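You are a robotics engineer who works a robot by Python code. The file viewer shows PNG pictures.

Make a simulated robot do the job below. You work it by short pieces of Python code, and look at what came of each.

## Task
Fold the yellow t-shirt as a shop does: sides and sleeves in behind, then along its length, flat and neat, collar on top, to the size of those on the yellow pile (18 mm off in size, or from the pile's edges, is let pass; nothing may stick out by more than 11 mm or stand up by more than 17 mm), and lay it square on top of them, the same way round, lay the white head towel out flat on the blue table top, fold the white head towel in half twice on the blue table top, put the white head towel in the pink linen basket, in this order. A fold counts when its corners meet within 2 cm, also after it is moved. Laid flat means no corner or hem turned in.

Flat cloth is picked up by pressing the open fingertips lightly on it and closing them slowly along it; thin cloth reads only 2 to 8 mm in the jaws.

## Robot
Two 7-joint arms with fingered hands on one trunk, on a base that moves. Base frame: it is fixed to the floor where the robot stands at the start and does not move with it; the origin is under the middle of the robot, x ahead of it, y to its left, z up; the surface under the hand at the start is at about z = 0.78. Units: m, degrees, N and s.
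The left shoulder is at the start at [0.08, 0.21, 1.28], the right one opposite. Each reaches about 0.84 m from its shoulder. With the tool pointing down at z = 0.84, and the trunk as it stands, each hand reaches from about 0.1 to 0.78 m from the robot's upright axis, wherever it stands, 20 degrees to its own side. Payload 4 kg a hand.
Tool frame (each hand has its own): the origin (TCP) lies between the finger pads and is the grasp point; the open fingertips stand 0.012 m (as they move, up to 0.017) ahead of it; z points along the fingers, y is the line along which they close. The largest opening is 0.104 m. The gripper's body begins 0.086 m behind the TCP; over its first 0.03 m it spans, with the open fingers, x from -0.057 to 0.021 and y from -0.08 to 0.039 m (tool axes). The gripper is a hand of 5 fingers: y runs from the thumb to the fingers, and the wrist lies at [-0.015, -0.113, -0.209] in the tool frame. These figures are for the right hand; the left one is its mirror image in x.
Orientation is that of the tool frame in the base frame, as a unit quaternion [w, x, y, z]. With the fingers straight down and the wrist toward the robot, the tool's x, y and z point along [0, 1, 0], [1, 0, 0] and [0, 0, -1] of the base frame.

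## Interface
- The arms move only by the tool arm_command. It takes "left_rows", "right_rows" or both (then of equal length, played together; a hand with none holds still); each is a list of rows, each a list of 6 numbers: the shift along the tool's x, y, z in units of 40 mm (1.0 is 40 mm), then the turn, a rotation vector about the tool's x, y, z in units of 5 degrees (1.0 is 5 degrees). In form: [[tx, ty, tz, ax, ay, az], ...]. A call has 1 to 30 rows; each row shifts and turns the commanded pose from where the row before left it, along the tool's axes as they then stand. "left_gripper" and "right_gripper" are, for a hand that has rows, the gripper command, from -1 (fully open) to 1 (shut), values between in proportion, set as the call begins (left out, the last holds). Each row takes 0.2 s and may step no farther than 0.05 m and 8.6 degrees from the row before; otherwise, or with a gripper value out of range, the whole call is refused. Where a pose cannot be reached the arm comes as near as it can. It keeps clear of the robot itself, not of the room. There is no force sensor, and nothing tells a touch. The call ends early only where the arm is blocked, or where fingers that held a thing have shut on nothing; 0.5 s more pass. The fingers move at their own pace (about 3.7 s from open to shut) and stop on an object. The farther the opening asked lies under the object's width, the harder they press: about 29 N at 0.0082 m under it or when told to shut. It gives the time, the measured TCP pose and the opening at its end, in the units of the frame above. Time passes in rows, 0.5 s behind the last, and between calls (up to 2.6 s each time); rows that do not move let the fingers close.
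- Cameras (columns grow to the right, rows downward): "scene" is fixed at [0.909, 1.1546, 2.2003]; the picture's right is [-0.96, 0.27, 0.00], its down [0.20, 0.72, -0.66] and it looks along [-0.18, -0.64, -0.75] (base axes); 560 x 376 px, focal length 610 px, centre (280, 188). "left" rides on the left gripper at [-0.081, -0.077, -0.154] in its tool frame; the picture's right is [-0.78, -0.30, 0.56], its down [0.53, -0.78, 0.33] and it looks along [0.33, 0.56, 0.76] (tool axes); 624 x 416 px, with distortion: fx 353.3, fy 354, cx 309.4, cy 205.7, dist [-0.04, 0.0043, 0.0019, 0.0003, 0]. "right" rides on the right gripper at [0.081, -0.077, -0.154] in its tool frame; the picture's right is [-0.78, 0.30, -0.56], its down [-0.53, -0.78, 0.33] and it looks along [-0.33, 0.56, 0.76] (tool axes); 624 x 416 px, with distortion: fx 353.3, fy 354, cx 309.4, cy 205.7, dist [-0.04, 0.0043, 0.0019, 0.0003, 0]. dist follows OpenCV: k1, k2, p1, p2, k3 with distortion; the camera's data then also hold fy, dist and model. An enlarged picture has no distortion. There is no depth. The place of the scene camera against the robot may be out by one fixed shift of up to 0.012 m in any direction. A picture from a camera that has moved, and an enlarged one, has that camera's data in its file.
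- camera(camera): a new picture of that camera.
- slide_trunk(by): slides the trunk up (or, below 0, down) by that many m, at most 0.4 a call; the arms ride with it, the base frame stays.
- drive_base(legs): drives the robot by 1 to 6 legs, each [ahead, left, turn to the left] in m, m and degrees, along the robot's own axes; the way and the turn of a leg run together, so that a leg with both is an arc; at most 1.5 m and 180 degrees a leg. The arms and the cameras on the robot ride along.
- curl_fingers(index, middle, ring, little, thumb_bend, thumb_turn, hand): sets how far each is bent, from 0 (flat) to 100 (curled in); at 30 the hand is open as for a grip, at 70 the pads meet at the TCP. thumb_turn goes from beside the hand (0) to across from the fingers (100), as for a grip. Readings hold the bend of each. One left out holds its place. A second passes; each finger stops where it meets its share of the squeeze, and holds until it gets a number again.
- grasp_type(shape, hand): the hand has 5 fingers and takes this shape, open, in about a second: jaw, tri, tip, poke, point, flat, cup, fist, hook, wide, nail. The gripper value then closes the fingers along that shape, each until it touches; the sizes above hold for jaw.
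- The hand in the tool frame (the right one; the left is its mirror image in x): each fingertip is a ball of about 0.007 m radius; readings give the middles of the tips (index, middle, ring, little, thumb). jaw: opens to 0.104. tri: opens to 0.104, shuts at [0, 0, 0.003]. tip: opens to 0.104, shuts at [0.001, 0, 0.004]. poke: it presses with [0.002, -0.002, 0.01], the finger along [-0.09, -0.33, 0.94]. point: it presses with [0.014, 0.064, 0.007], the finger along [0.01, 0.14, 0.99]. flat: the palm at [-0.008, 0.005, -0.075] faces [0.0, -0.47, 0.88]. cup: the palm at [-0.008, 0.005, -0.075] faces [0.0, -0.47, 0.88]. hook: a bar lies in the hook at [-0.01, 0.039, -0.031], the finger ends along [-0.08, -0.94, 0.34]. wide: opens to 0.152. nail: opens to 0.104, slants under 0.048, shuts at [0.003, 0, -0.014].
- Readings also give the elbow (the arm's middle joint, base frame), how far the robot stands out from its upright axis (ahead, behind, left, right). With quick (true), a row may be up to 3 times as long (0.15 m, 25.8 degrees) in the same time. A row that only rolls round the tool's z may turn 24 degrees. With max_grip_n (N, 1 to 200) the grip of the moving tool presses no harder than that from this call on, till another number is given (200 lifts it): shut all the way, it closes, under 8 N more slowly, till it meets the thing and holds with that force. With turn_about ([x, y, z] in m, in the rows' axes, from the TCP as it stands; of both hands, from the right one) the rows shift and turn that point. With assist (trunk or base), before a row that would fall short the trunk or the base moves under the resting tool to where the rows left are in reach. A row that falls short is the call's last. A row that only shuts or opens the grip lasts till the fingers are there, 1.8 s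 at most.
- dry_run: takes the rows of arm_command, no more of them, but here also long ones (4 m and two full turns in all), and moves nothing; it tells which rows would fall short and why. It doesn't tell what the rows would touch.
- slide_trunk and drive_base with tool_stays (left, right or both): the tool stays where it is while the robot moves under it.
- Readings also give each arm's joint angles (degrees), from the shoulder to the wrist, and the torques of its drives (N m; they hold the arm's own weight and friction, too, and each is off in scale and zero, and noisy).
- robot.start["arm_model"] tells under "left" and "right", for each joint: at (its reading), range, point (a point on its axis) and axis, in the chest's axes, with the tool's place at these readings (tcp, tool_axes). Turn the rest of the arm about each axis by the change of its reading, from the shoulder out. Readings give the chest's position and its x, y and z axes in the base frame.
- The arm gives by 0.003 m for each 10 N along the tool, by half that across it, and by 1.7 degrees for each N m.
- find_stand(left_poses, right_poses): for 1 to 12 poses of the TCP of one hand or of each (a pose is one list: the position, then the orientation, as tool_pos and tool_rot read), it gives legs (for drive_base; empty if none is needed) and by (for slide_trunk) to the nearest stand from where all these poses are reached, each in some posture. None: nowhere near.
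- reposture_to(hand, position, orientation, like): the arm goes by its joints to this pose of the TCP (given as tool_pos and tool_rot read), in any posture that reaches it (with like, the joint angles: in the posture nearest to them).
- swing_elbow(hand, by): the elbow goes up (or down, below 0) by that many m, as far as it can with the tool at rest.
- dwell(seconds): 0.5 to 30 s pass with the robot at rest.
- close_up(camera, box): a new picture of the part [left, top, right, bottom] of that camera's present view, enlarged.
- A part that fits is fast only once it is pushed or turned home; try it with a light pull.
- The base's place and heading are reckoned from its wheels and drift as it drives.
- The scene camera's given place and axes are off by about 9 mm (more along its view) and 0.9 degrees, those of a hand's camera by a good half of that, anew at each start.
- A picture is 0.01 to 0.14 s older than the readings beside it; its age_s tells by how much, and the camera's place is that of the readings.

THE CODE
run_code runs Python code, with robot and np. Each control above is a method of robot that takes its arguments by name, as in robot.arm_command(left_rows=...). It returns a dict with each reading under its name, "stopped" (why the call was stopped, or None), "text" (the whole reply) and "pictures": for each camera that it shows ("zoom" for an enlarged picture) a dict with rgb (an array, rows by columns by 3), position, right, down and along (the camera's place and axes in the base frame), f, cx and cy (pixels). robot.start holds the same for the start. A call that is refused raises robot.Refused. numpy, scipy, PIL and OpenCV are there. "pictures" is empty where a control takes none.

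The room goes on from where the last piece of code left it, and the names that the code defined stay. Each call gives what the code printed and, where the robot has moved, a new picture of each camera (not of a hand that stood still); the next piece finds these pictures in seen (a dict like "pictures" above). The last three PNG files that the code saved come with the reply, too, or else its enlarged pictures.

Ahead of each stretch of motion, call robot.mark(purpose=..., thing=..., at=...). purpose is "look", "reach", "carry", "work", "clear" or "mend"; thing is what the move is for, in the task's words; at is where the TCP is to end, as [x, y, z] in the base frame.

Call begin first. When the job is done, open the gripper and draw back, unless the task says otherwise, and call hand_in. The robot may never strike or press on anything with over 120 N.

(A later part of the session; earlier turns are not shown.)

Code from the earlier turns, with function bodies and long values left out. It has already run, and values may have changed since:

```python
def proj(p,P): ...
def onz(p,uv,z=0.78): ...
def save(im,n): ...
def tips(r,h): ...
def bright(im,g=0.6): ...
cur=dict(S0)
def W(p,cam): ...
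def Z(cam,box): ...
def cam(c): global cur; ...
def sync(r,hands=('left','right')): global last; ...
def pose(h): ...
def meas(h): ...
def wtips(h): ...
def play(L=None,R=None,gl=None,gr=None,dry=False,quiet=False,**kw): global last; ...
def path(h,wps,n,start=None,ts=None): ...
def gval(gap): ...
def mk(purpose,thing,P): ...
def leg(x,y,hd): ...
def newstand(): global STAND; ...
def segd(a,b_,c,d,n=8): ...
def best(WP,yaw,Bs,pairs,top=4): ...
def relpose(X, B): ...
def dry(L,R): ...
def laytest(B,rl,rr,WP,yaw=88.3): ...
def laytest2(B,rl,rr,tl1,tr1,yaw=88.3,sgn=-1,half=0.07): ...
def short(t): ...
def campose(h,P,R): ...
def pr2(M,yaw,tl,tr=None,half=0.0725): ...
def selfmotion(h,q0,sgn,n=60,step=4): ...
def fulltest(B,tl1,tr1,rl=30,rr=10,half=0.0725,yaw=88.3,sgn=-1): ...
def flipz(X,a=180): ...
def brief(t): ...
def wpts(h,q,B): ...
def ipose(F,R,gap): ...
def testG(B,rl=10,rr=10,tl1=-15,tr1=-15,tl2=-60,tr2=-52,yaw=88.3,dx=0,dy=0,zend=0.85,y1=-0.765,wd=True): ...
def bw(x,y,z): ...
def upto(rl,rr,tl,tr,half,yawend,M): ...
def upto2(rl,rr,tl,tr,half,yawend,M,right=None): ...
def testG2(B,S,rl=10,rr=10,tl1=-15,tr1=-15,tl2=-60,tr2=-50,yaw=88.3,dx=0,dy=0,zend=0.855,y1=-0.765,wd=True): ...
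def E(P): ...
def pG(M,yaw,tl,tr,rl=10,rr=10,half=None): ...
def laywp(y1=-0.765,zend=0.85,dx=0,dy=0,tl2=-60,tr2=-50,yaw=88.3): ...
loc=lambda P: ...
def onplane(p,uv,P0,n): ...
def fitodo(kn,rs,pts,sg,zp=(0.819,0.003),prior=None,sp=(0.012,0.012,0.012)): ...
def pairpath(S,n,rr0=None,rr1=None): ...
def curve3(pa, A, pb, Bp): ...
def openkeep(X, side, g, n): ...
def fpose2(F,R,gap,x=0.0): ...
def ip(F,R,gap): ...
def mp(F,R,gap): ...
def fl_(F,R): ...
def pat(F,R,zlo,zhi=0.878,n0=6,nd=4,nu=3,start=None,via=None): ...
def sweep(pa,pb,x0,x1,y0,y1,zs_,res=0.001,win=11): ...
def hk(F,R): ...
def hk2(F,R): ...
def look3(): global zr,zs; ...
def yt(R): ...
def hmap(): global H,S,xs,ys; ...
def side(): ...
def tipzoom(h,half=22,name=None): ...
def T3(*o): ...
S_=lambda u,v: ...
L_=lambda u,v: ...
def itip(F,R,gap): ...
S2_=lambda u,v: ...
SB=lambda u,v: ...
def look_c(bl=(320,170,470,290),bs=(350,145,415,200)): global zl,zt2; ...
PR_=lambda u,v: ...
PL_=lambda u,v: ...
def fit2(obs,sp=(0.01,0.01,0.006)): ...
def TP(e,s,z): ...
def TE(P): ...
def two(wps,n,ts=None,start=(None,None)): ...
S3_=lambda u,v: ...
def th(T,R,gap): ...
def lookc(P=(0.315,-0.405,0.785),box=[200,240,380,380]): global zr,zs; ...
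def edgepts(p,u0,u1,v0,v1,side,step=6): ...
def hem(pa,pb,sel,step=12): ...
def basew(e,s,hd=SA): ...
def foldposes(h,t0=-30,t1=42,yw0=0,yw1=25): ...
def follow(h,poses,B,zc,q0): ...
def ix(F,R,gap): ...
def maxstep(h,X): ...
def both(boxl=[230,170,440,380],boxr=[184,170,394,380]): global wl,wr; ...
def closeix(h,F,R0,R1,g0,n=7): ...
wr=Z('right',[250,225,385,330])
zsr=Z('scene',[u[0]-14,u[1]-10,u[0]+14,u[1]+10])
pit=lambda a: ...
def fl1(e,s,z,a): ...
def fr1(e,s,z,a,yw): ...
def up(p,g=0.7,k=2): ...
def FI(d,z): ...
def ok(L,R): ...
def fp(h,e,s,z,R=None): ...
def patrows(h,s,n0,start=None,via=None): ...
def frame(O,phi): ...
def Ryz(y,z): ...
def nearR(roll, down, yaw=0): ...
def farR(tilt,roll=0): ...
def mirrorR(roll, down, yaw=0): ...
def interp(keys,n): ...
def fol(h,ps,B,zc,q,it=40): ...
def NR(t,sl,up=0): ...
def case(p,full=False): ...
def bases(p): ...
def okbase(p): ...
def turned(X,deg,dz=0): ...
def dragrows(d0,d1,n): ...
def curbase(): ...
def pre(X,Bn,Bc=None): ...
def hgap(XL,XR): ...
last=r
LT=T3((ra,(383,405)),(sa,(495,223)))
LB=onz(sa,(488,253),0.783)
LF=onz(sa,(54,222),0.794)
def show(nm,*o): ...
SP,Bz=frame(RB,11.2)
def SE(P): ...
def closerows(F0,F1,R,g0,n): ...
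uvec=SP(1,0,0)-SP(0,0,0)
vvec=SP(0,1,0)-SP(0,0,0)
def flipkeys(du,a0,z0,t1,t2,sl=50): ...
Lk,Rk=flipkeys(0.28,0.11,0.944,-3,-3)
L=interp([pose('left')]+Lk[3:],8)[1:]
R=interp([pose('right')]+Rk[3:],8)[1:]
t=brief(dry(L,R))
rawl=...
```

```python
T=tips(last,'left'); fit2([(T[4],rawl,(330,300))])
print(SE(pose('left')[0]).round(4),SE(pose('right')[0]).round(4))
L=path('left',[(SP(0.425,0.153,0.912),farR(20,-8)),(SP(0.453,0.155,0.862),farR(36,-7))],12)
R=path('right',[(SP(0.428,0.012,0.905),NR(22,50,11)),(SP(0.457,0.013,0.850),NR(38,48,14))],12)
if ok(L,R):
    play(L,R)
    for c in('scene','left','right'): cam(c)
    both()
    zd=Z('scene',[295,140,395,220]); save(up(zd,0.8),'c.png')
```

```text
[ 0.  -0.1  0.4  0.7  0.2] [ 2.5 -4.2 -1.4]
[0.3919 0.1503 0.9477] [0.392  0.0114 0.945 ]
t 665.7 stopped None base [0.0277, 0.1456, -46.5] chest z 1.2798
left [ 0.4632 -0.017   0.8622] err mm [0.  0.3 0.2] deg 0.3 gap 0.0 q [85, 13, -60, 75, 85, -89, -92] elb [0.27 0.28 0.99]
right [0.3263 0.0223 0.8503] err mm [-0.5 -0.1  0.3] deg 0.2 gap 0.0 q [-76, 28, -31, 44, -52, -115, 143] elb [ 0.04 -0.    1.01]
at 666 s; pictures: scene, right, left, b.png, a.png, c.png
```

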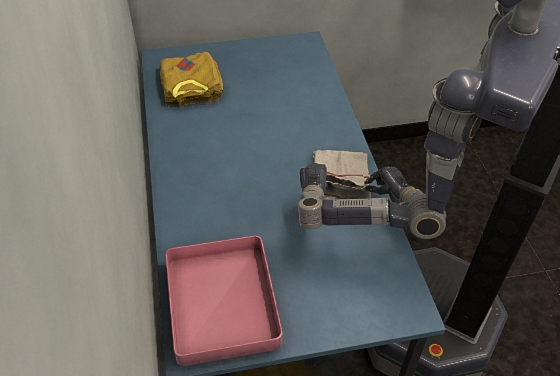

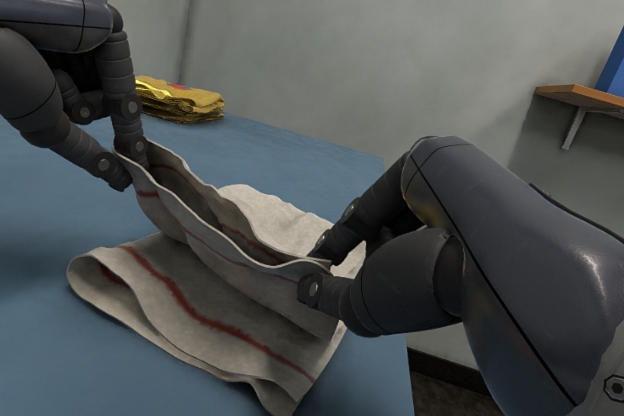

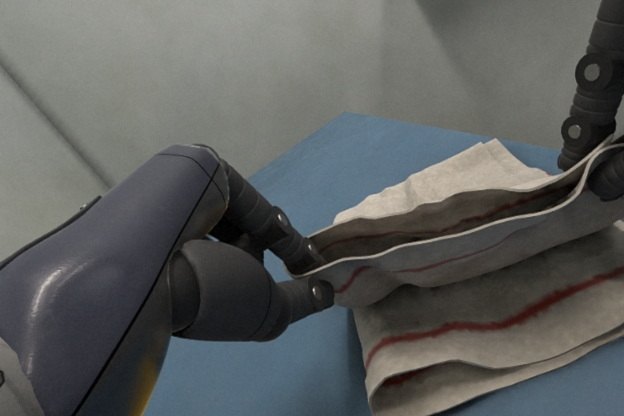

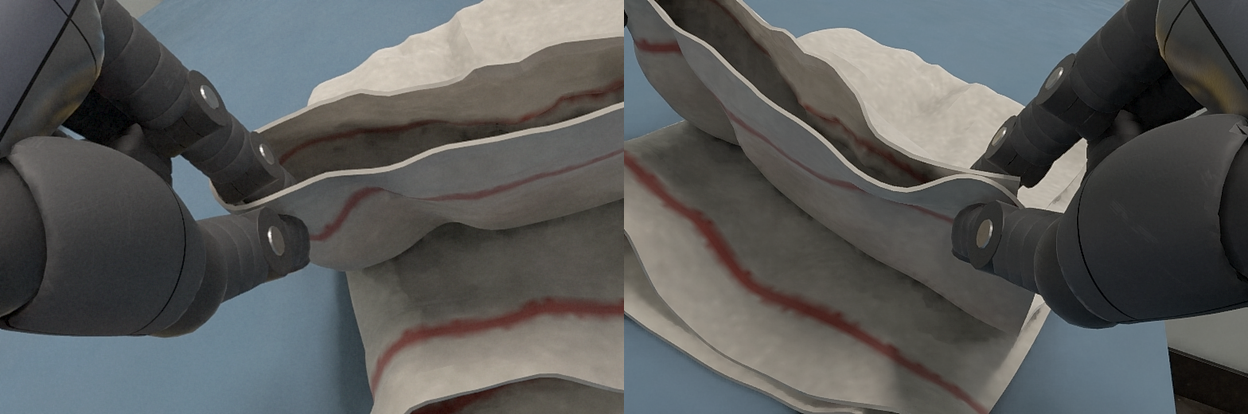

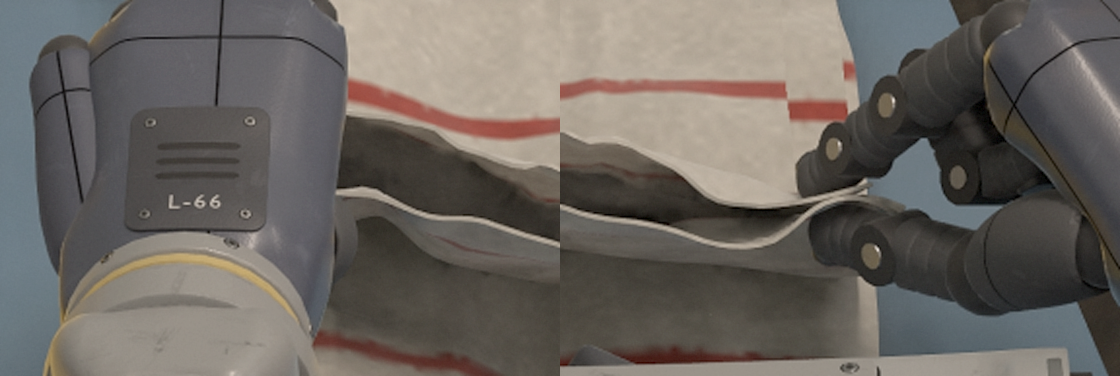

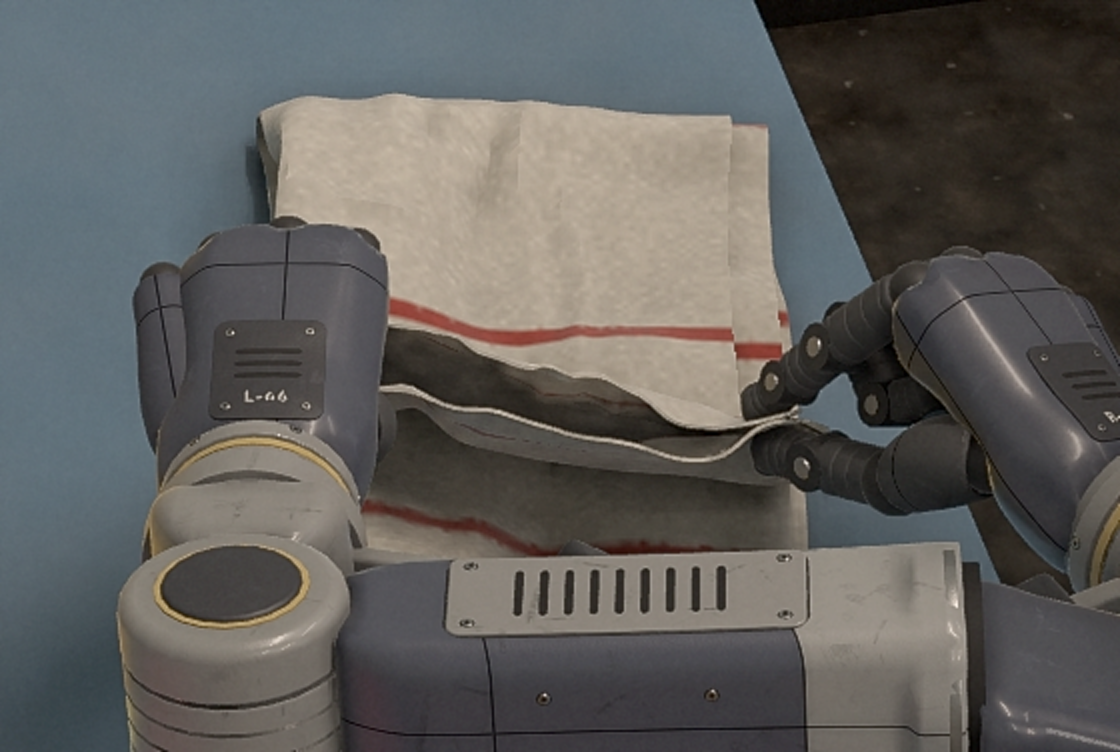

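```python
ra=Z('right',[50,220,380,416]); la=Z('left',[330,230,624,416])
save(up(ra,0.6),'a.png'); save(up(la,0.6),'b.png')
for nm,P in(('stripe',(0.313,0.0329,0.7894)),('fold end',LF),('LT',LT[0]),('LB',LB)): print(nm,SE(P).round(4),(proj(ra,np.array(P))*2).round(0),(proj(la,np.array(P))*2).round(0))
X=T3((wr,(387,181)),(zsr,(306,184))); print('R outer corner',SE(X[0]).round(4),X[1])
print(SE(meas('right')[0]).round(4),SE(meas('left')[0]).round(4))
print(proj(zsr,wtips('right')[[0,4]])+[560,0])
```

```text
stripe [ 0.4637 -0.003   0.7894] [993. 653.] [1417.  125.]
fold end [0.4857 0.1614 0.794 ] [ 97. 263.] [163. 782.]
LT [ 0.4886 -0.0011  0.7977] [929. 723.] [1616.  204.]
LB [ 0.4906 -0.0005  0.783 ] [894. 811.] [1655.  324.]
R outer corner [0.4593 0.0084 0.8584] [0.3 0.3]
[0.4568 0.0126 0.8503] [0.4533 0.155  0.8622]
[[824.54454537 186.78442927]
 [841.09232402 236.75422236]]
at 666 s; pictures: a.png, b.png
```

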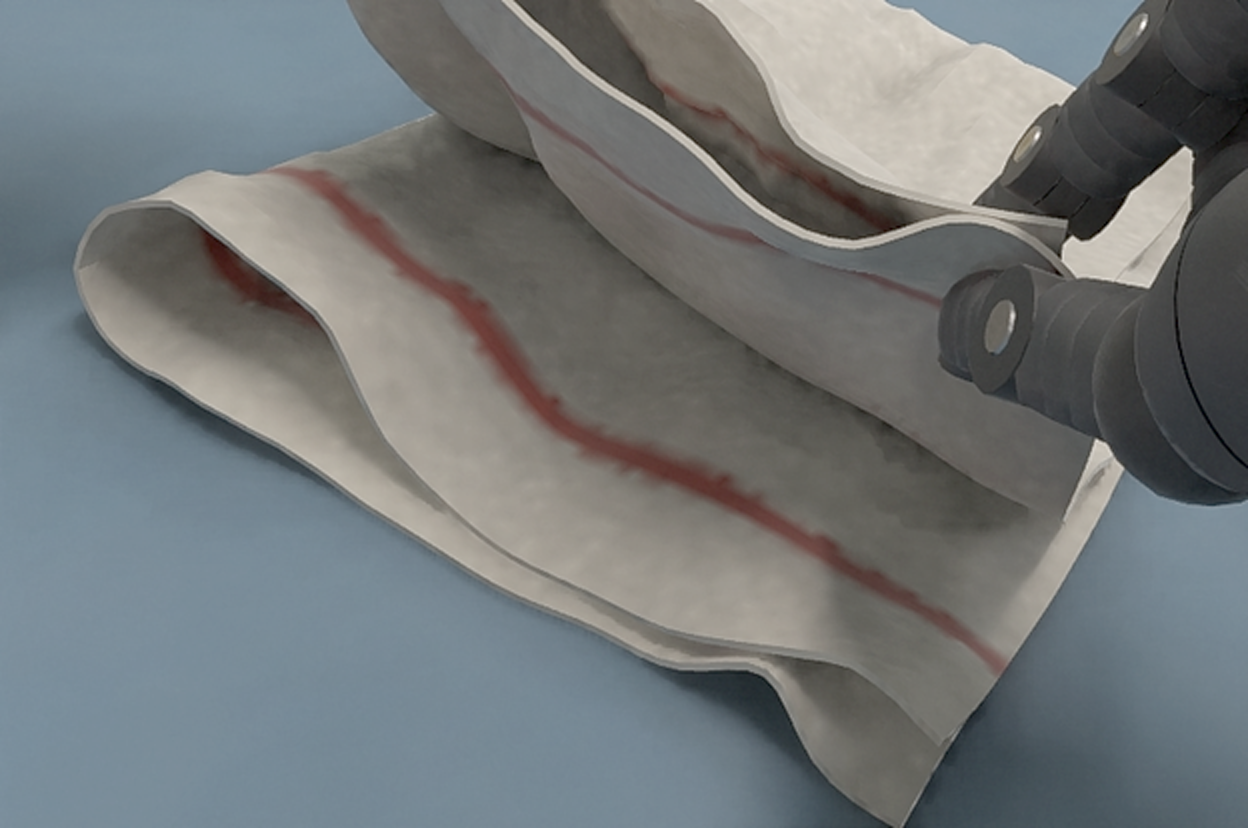

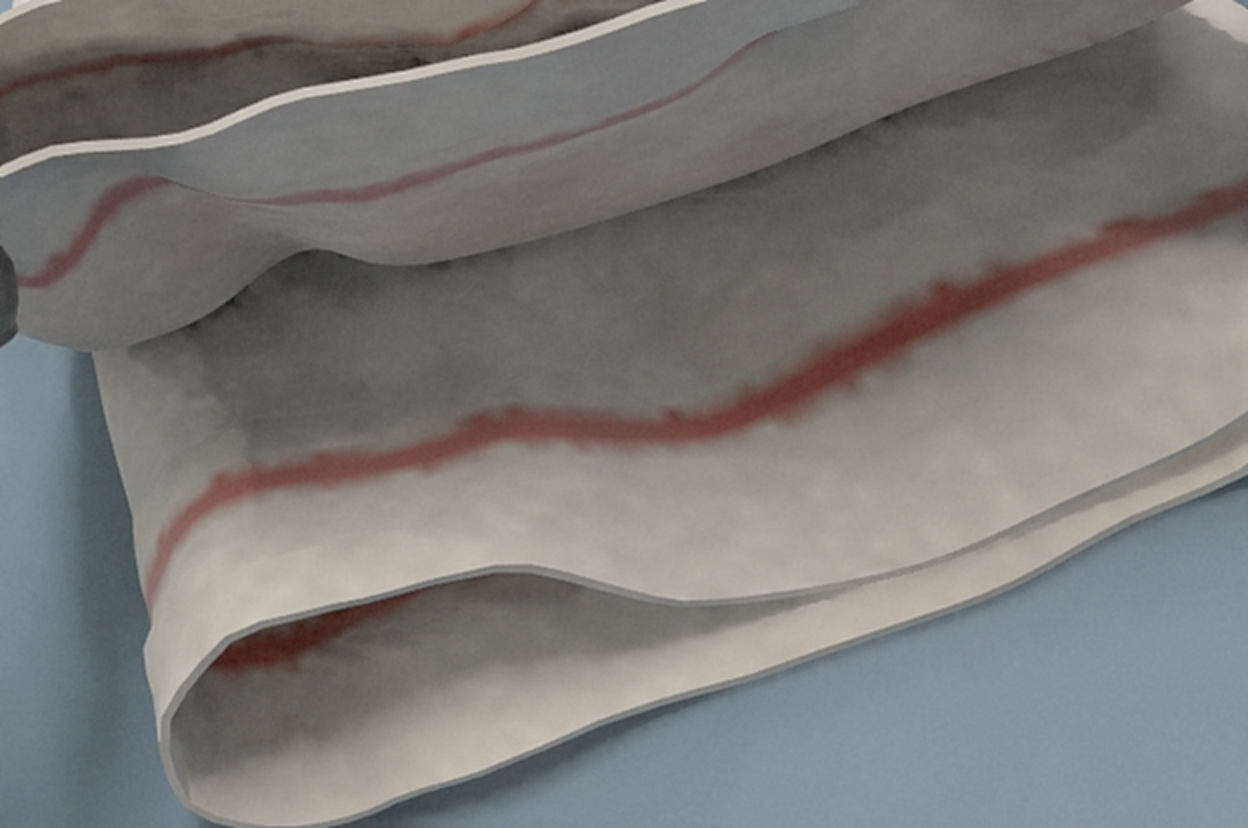

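```python
for nm,uv,z in(('stripe',(1003,668),0.7894),('LT',(943,742),0.7977),('LB',(900,828),0.783)): print(nm,SE(onz(ra,np.array(uv)/2,z)).round(4))
for nm,a,b in(('kink',(322,312),(515,570)),('top',(175,204),(228,640)),('side',(78,265),(165,745))):
    X=T3((ra,np.array(a)/2),(la,np.array(b)/2)); print(nm,SE(X[0]).round(4),X[1])
CR=wtips('right')[[0,4]].mean(0); CL=wtips('left')[[0,4]].mean(0); print('contacts',SE(CR).round(4),SE(CL).round(4))
for z in(0.85,0.856): print('inner tip',SE(onz(zsr,(345,212),z)).round(4))
rl=Z('right',[90,120,190,210]); ll=Z('left',[270,220,360,310]); save(up(rl,0.6),'a.png'); save(up(ll,0.6),'b.png')
u=proj(W(cur['scene'],'scene'),CR); s2=Z('scene',[u[0]-12,u[1]-9,u[0]+14,u[1]+9]); save(up(s2,0.6),'c.png')
```

```text
stripe [ 0.4655 -0.0053  0.7894]
LT [ 0.4901 -0.0039  0.7977]
LB [ 0.4925 -0.0023  0.783 ]
kink [0.4893 0.1086 0.8103] [0.9 0.9]
top [0.4878 0.1417 0.8148] [0.5 0.5]
side [0.4896 0.1573 0.8   ] [2.8 2.8]
contacts [0.4577 0.0152 0.8463] [0.4534 0.1526 0.8578]
inner tip [ 0.4611 -0.0027  0.85  ]
inner tip [ 0.4666 -0.0014  0.856 ]
at 666 s; pictures: a.png, b.png, c.png
```

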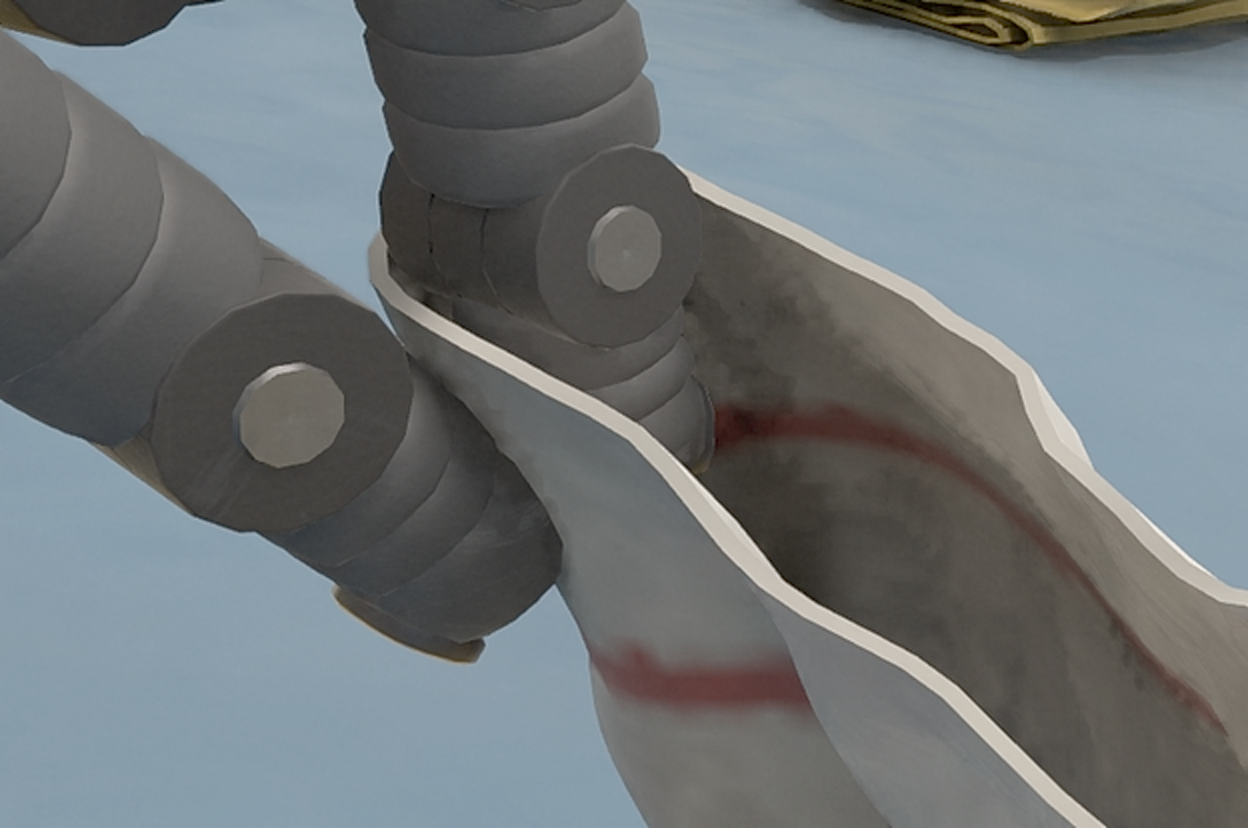

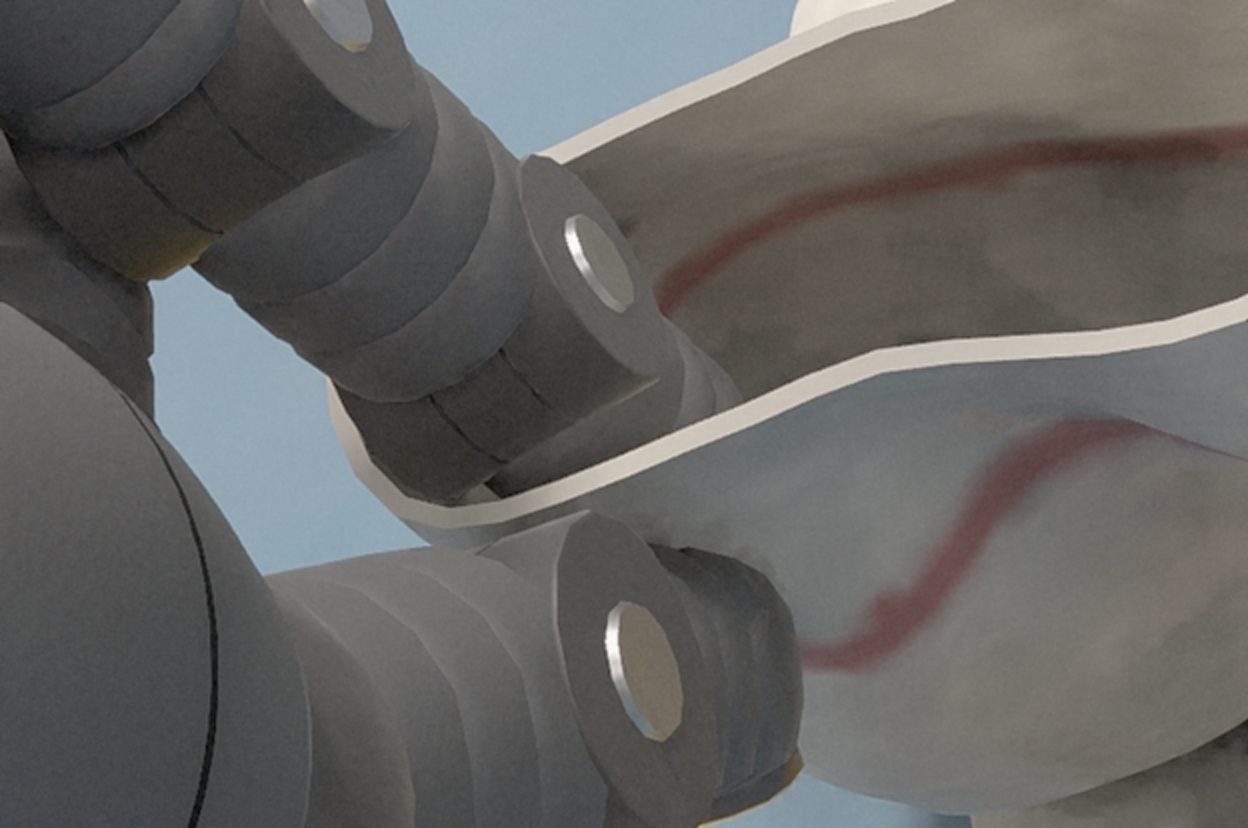

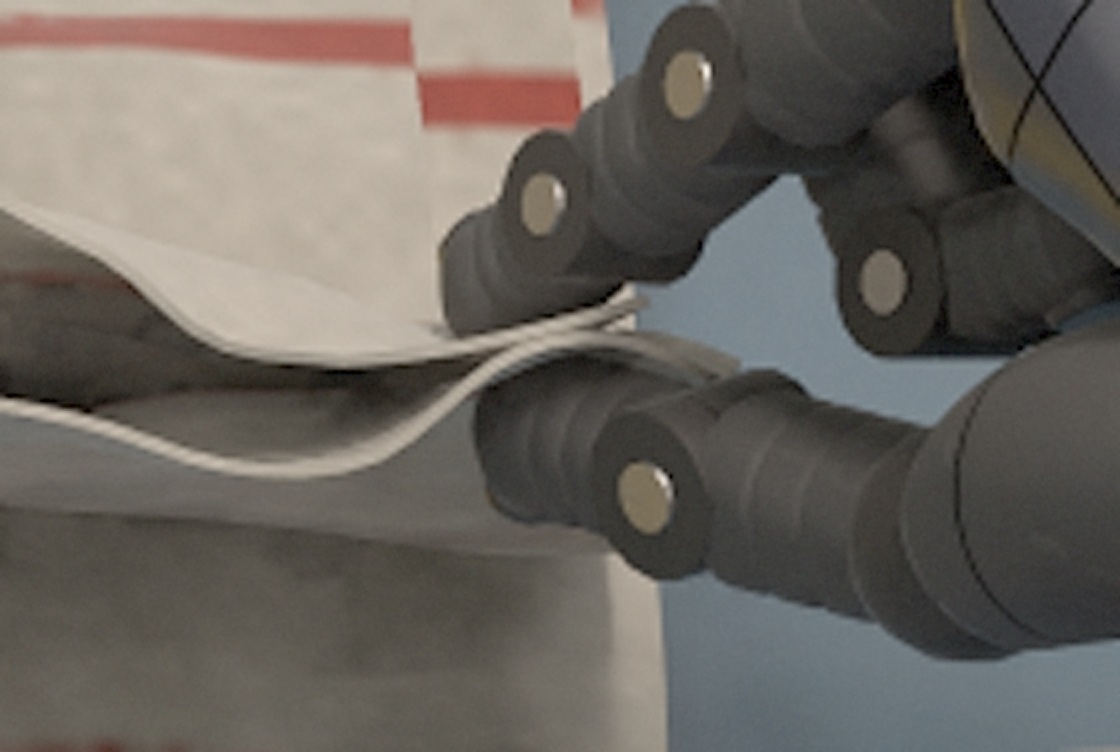

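```python
L=path('left',[(SP(0.470,0.1495,0.828),farR(44,-6))],6)
R=path('right',[(SP(0.476,0.0065,0.813),NR(42,47,15))],6)
if ok(L,R):
    play(L,R)
    for c in('scene','left','right'): cam(c)
    both()
    zd=Z('scene',[295,140,395,220]); save(up(zd,0.8),'c.png')
    for h in('left','right'): print(np.array([SE(p) for p in wtips(h)]).round(4))
```

```text
t 667.1 stopped None base [0.0277, 0.1456, -46.5] chest z 1.2798
left [0.4621 0.0008 0.828 ] err mm [-0.1  0.2  0. ] deg 0.3 gap 0.0 q [84, 14, -57, 61, 92, -93, -107] elb [0.27 0.28 0.99]
right [0.325  0.0422 0.8132] err mm [-0.3 -0.2  0.2] deg 0.2 gap 0.0 q [-87, 37, -27, 20, -45, -110, 152] elb [0.06 0.04 1.03]
[[0.4656 0.1452 0.8278]
 [0.512  0.1647 0.8671]
 [0.5166 0.1812 0.8691]
 [0.5208 0.1943 0.8716]
 [0.4738 0.1489 0.8193]]
[[ 0.4725  0.0113  0.8142]
 [ 0.4998 -0.0345  0.8486]
 [ 0.4953 -0.0527  0.8464]
 [ 0.4935 -0.0647  0.8432]
 [ 0.4803  0.0064  0.804 ]]
at 667 s; pictures: scene, right, left, b.png, a.png, c.png
```

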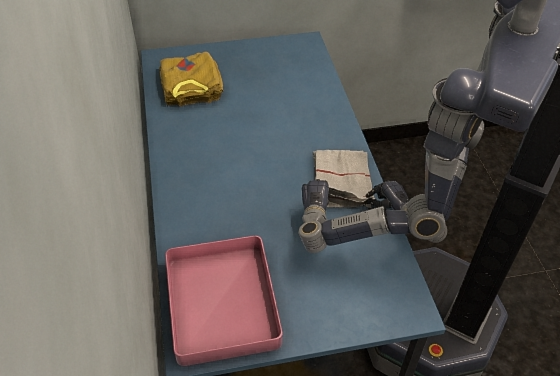

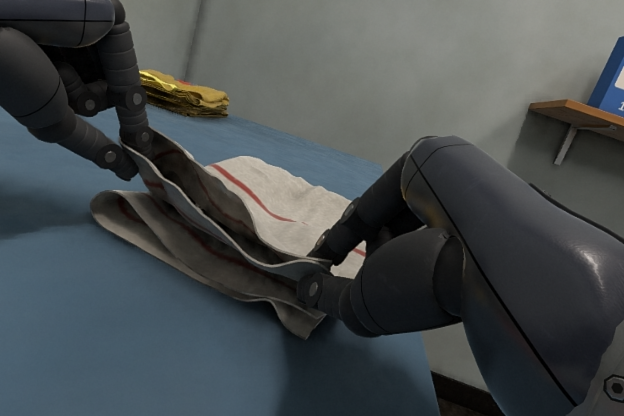

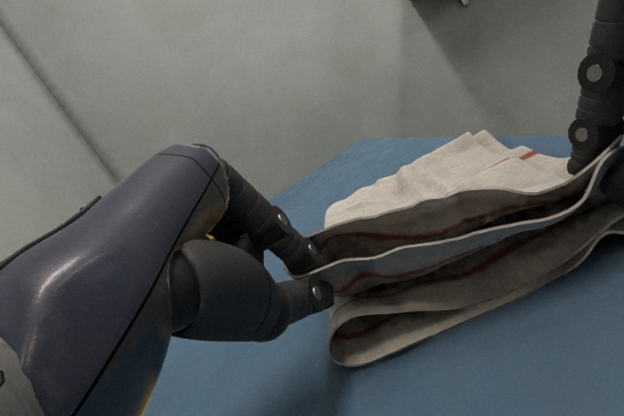

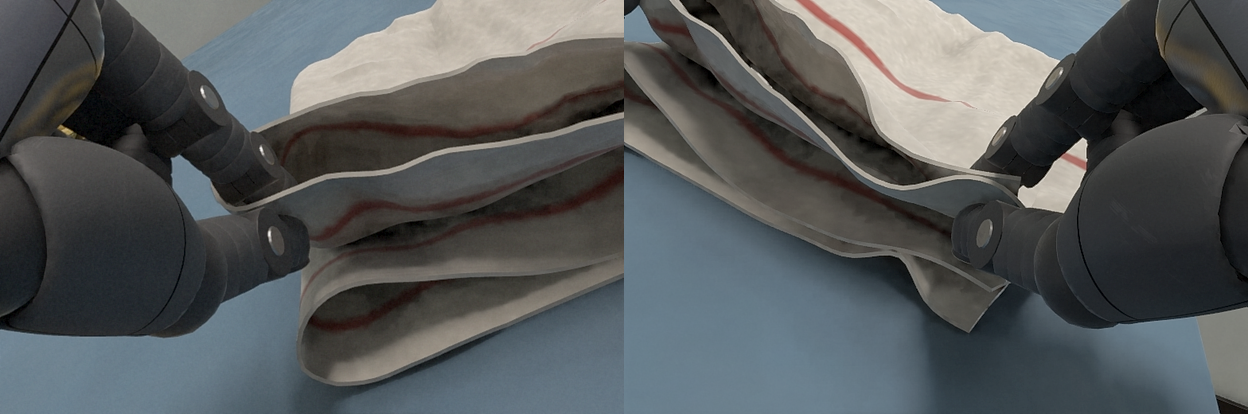

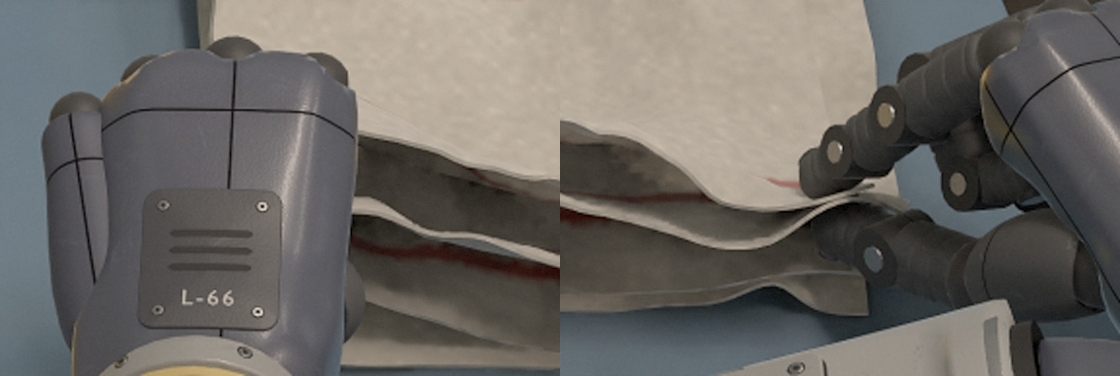

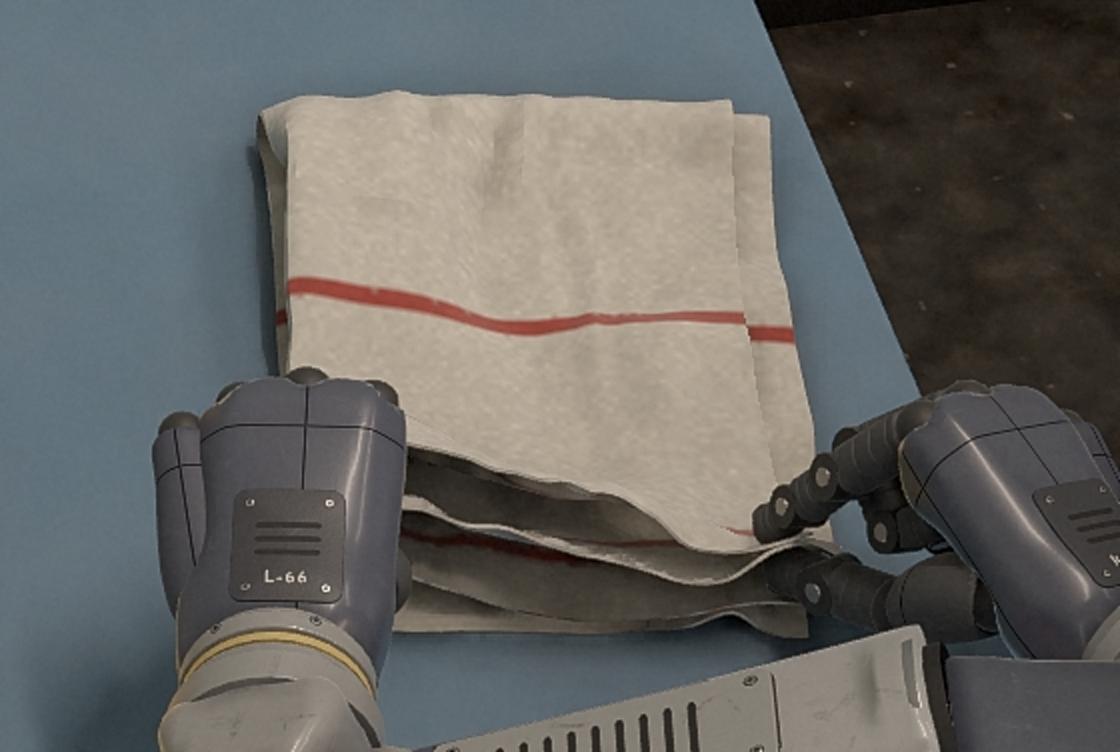

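```python
la=Z('left',[440,110,624,260]); ra=Z('right',[260,180,400,340]); save(up(la,0.7),'a.png'); save(up(ra,0.6),'b.png')
print('lower 2nd stripe near',SE(np.array([0.281,-0.0765,0.79])).round(4),'far',SE(np.array([0.445,-0.115,0.79])).round(4))
pl=W(cur['left'],'left'); pr=W(cur['right'],'right')
print('upper 2nd stripe',[ (SE(P).round(4),e_) for P,e_ in curve3(zd,[(146,143),(200,150),(260,163)],pr,[(210,163),(235,182),(262,207),(280,218),(297,222)])])
X=T3((zd,(397,167)),(pl,(535,155))); print('inner near',SE(X[0]).round(4),X[1])
X=T3((zsr,(308,316)),(wr,(346,332))); print('LB',SE(X[0]).round(4),X[1])
X=T3((zsr,(305,272)),(wr,(378,287))); print('LT',SE(X[0]).round(4),X[1])
X=T3((zsr,(309,185)),(wr,(390,180))); print('R outer',SE(X[0]).round(4),X[1])
```

```text
lower 2nd stripe near [ 0.3498 -0.0064  0.79  ] far [0.3539 0.162  0.79  ]
upper 2nd stripe [(array([0.3584, 0.1633, 0.8102]), 0.0), (array([0.351 , 0.1255, 0.7956]), 0.0), (array([0.3547, 0.0841, 0.7869]), 0.0001)]
inner near [ 0.3577 -0.0107  0.7859] [1.5 1.5]
LB [ 0.4878 -0.0018  0.7796] [0.2 0.2]
LT [ 0.4784 -0.0026  0.7887] [2.4 2.4]
R outer [0.479  0.002  0.8215] [0. 0.]
at 667 s; pictures: a.png, b.png
```

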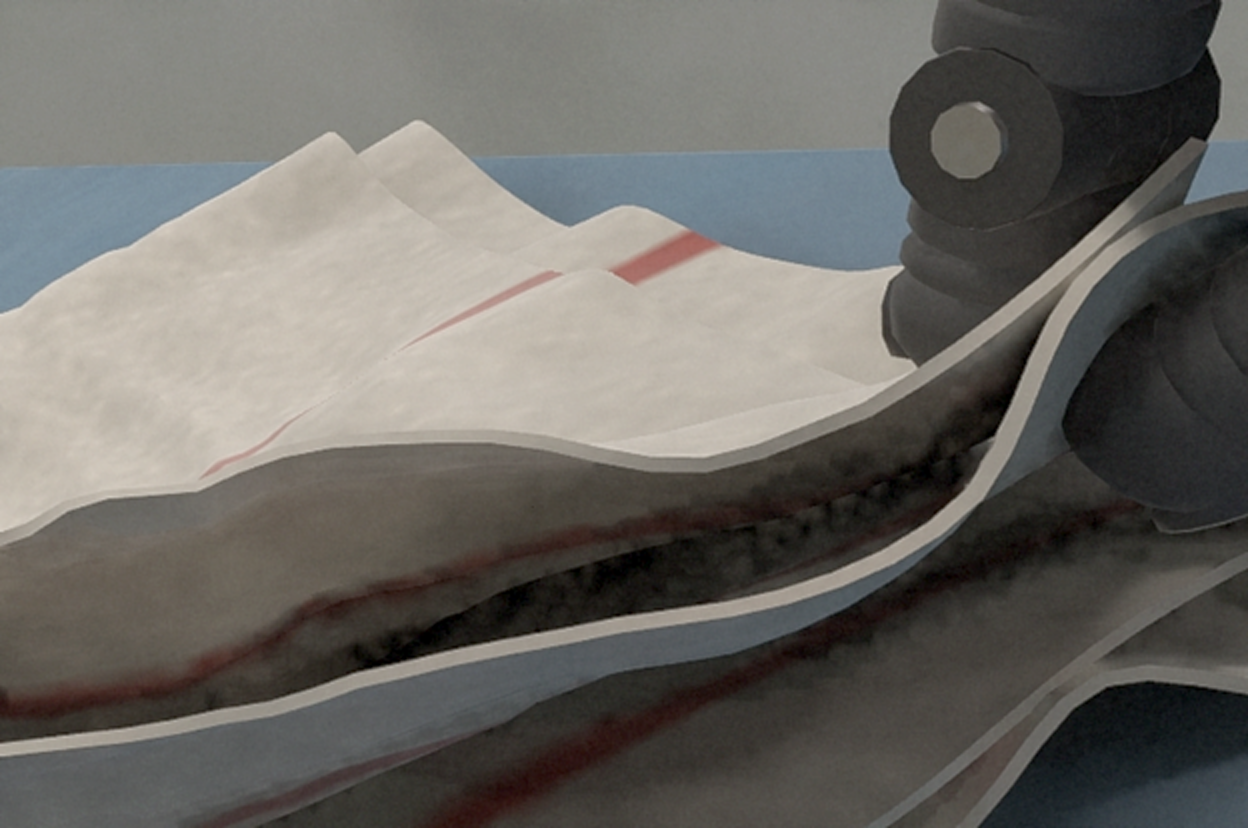

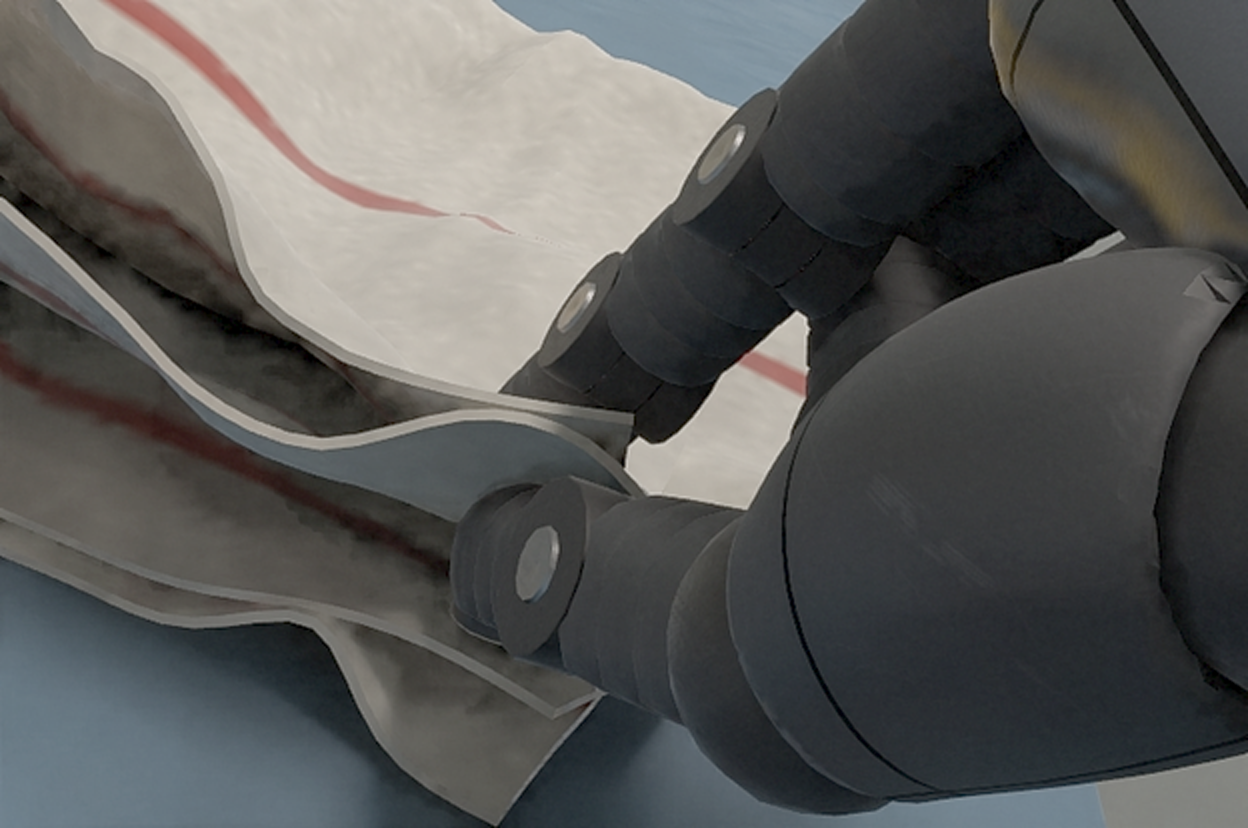

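```python
sh=-0.003*uvec+0.002*vvec
XL=(pose('left')[0]+sh,pose('left')[1]); XR=(pose('right')[0]+sh,pose('right')[1])
L=[XL]*4; R=openkeep(XR,-1,0.018,4)
if ok(L,R):
    mk('clear','white head towel: let go of the second fold',L[-1][0])
    play(L,R,gl=gval(0.014),gr=gval(0.018))
    for c in('scene','left','right'): cam(c)
    both()
    for h in('left','right'): print(np.array([SE(p) for p in wtips(h)[[0,4]]]).round(4))
```

```text
t 668.5 stopped None base [0.0277, 0.1456, -46.5] chest z 1.2798
left [ 0.4634 -0.0027  0.8281] err mm [0.  0.1 0.1] deg 0.3 gap 0.0158 q [84, 14, -57, 61, 93, -92, -107] elb [0.27 0.28 0.99]
right [0.3261 0.0321 0.8189] err mm [-0.2 -0.1  0.1] deg 0.2 gap 0.0185 q [-84, 34, -29, 27, -47, -111, 149] elb [0.06 0.03 1.02]
[[0.4541 0.1497 0.8351]
 [0.4755 0.1512 0.8153]]
[[0.4527 0.0152 0.8262]
 [0.4783 0.0088 0.8054]]
at 668 s; pictures: scene, right, left, b.png, a.png
```

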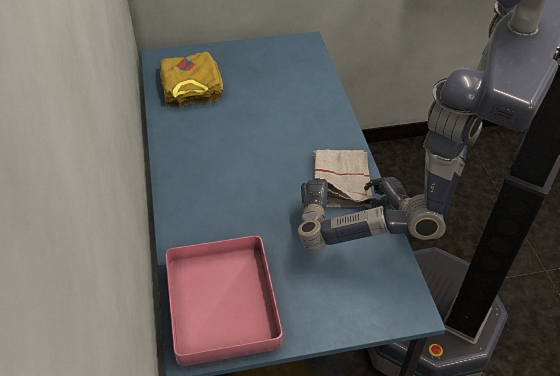

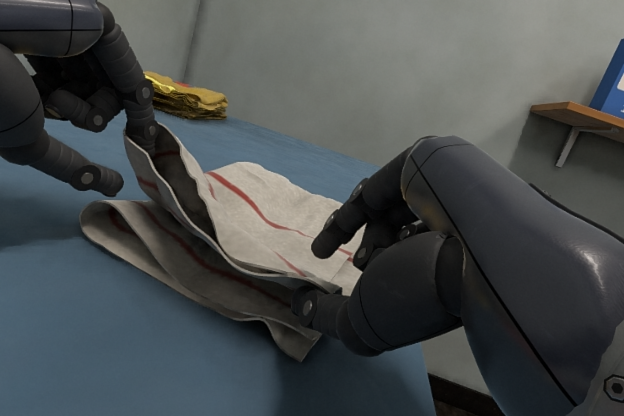

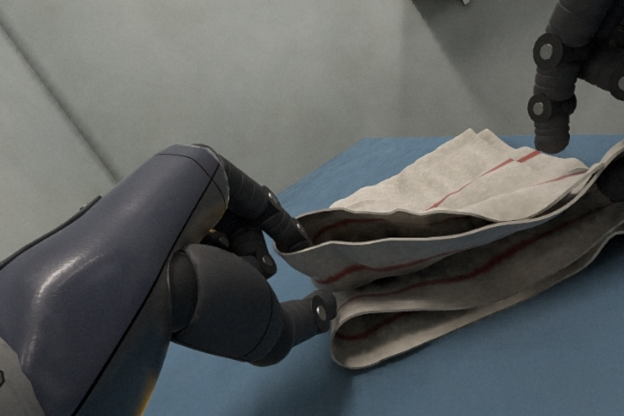

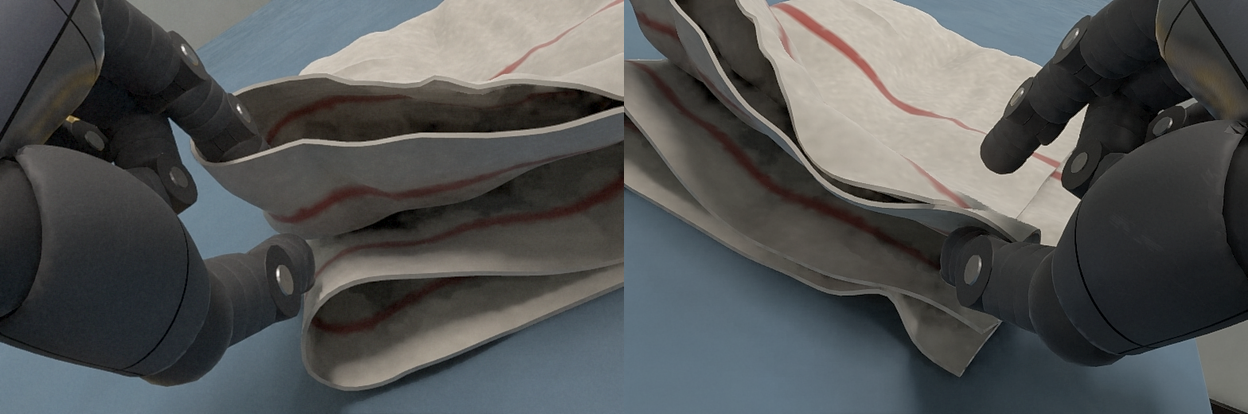

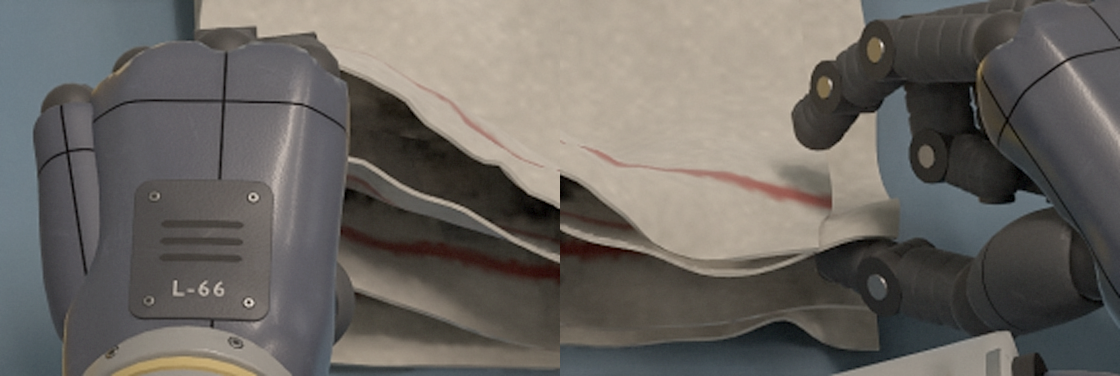

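```python
PL,RL=pose('left')
L=path('left',[(PL+0.018*uvec-0.003*vvec+[0,0,0.002],RL),(PL+0.040*uvec-0.003*vvec+[0,0,0.008],RL),(PL+0.062*uvec+0.005*vvec+[0,0,0.03],RL)],9)
if ok(L,None):
    mk('clear','white head towel: draw out of the second fold',L[-1][0])
    play(L,None)
    for c in('scene','left','right'): cam(c)
    wl=Z('left',[230,130,624,380]); wr=Z('right',[60,130,394,380]); save(np.hstack([bright(wl['rgb'],0.7),bright(wr['rgb'],0.7)]),'b.png')
    zd=Z('scene',[295,140,395,220]); save(up(zd,0.8),'c.png')
```

```text
t 670.8 stopped None base [0.0277, 0.1456, -46.5] chest z 1.2788
left [0.4839 0.0563 0.858 ] err mm [0.1 0.5 0. ] deg 0.3 gap 0.0158 q [91, 18, -56, 64, 93, -101, -103] elb [0.28 0.3  0.99]
at 671 s; pictures: scene, left, b.png, c.png
```

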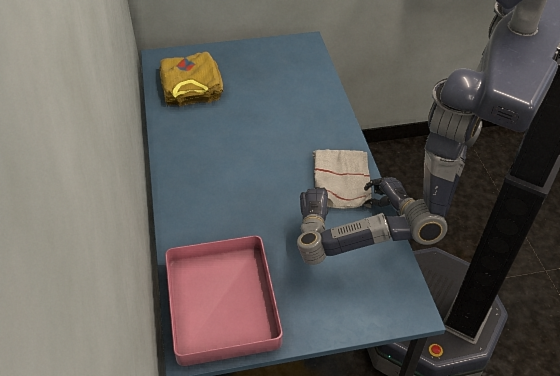

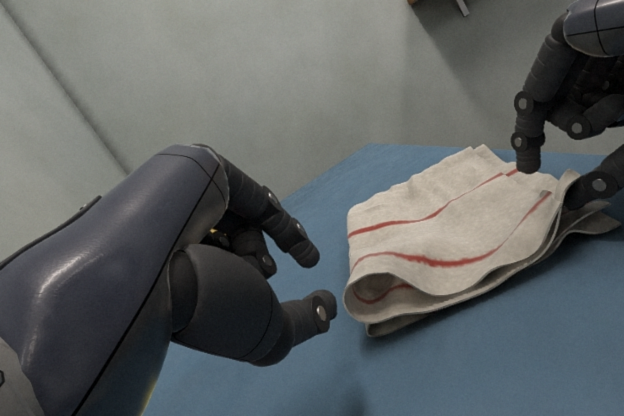

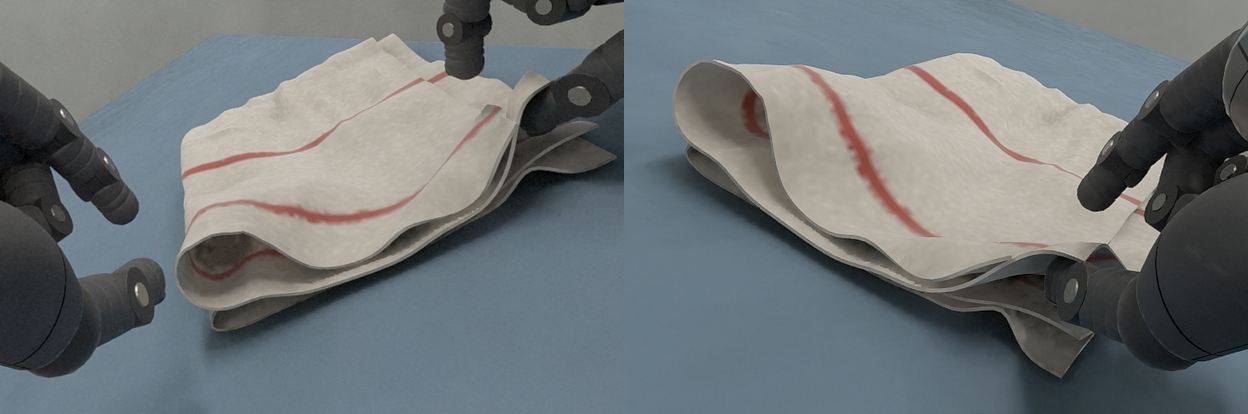

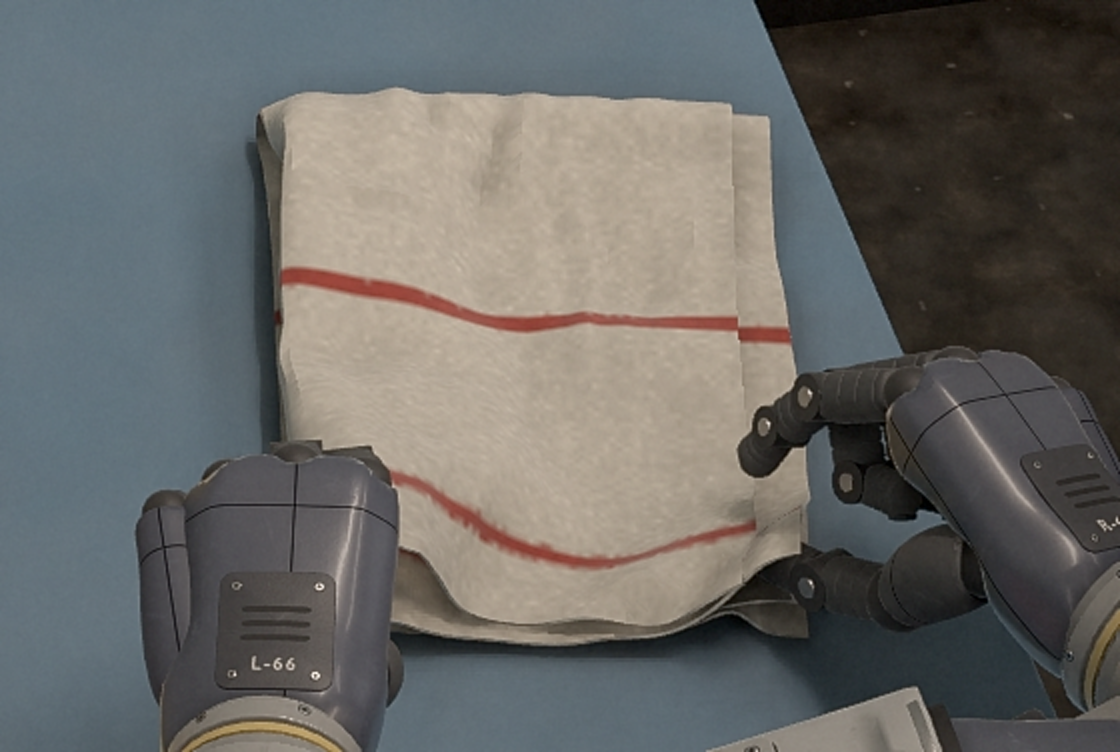

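```python
la=Z('left',[510,140,624,260]); ra=Z('right',[250,230,380,370]); sa=Z('scene',[352,186,382,212])
save(up(la,0.6),'a.png'); save(up(ra,0.6),'b.png'); save(up(sa,0.6),'c.png')
```

```text
at 671 s; pictures: a.png, b.png, c.png
```

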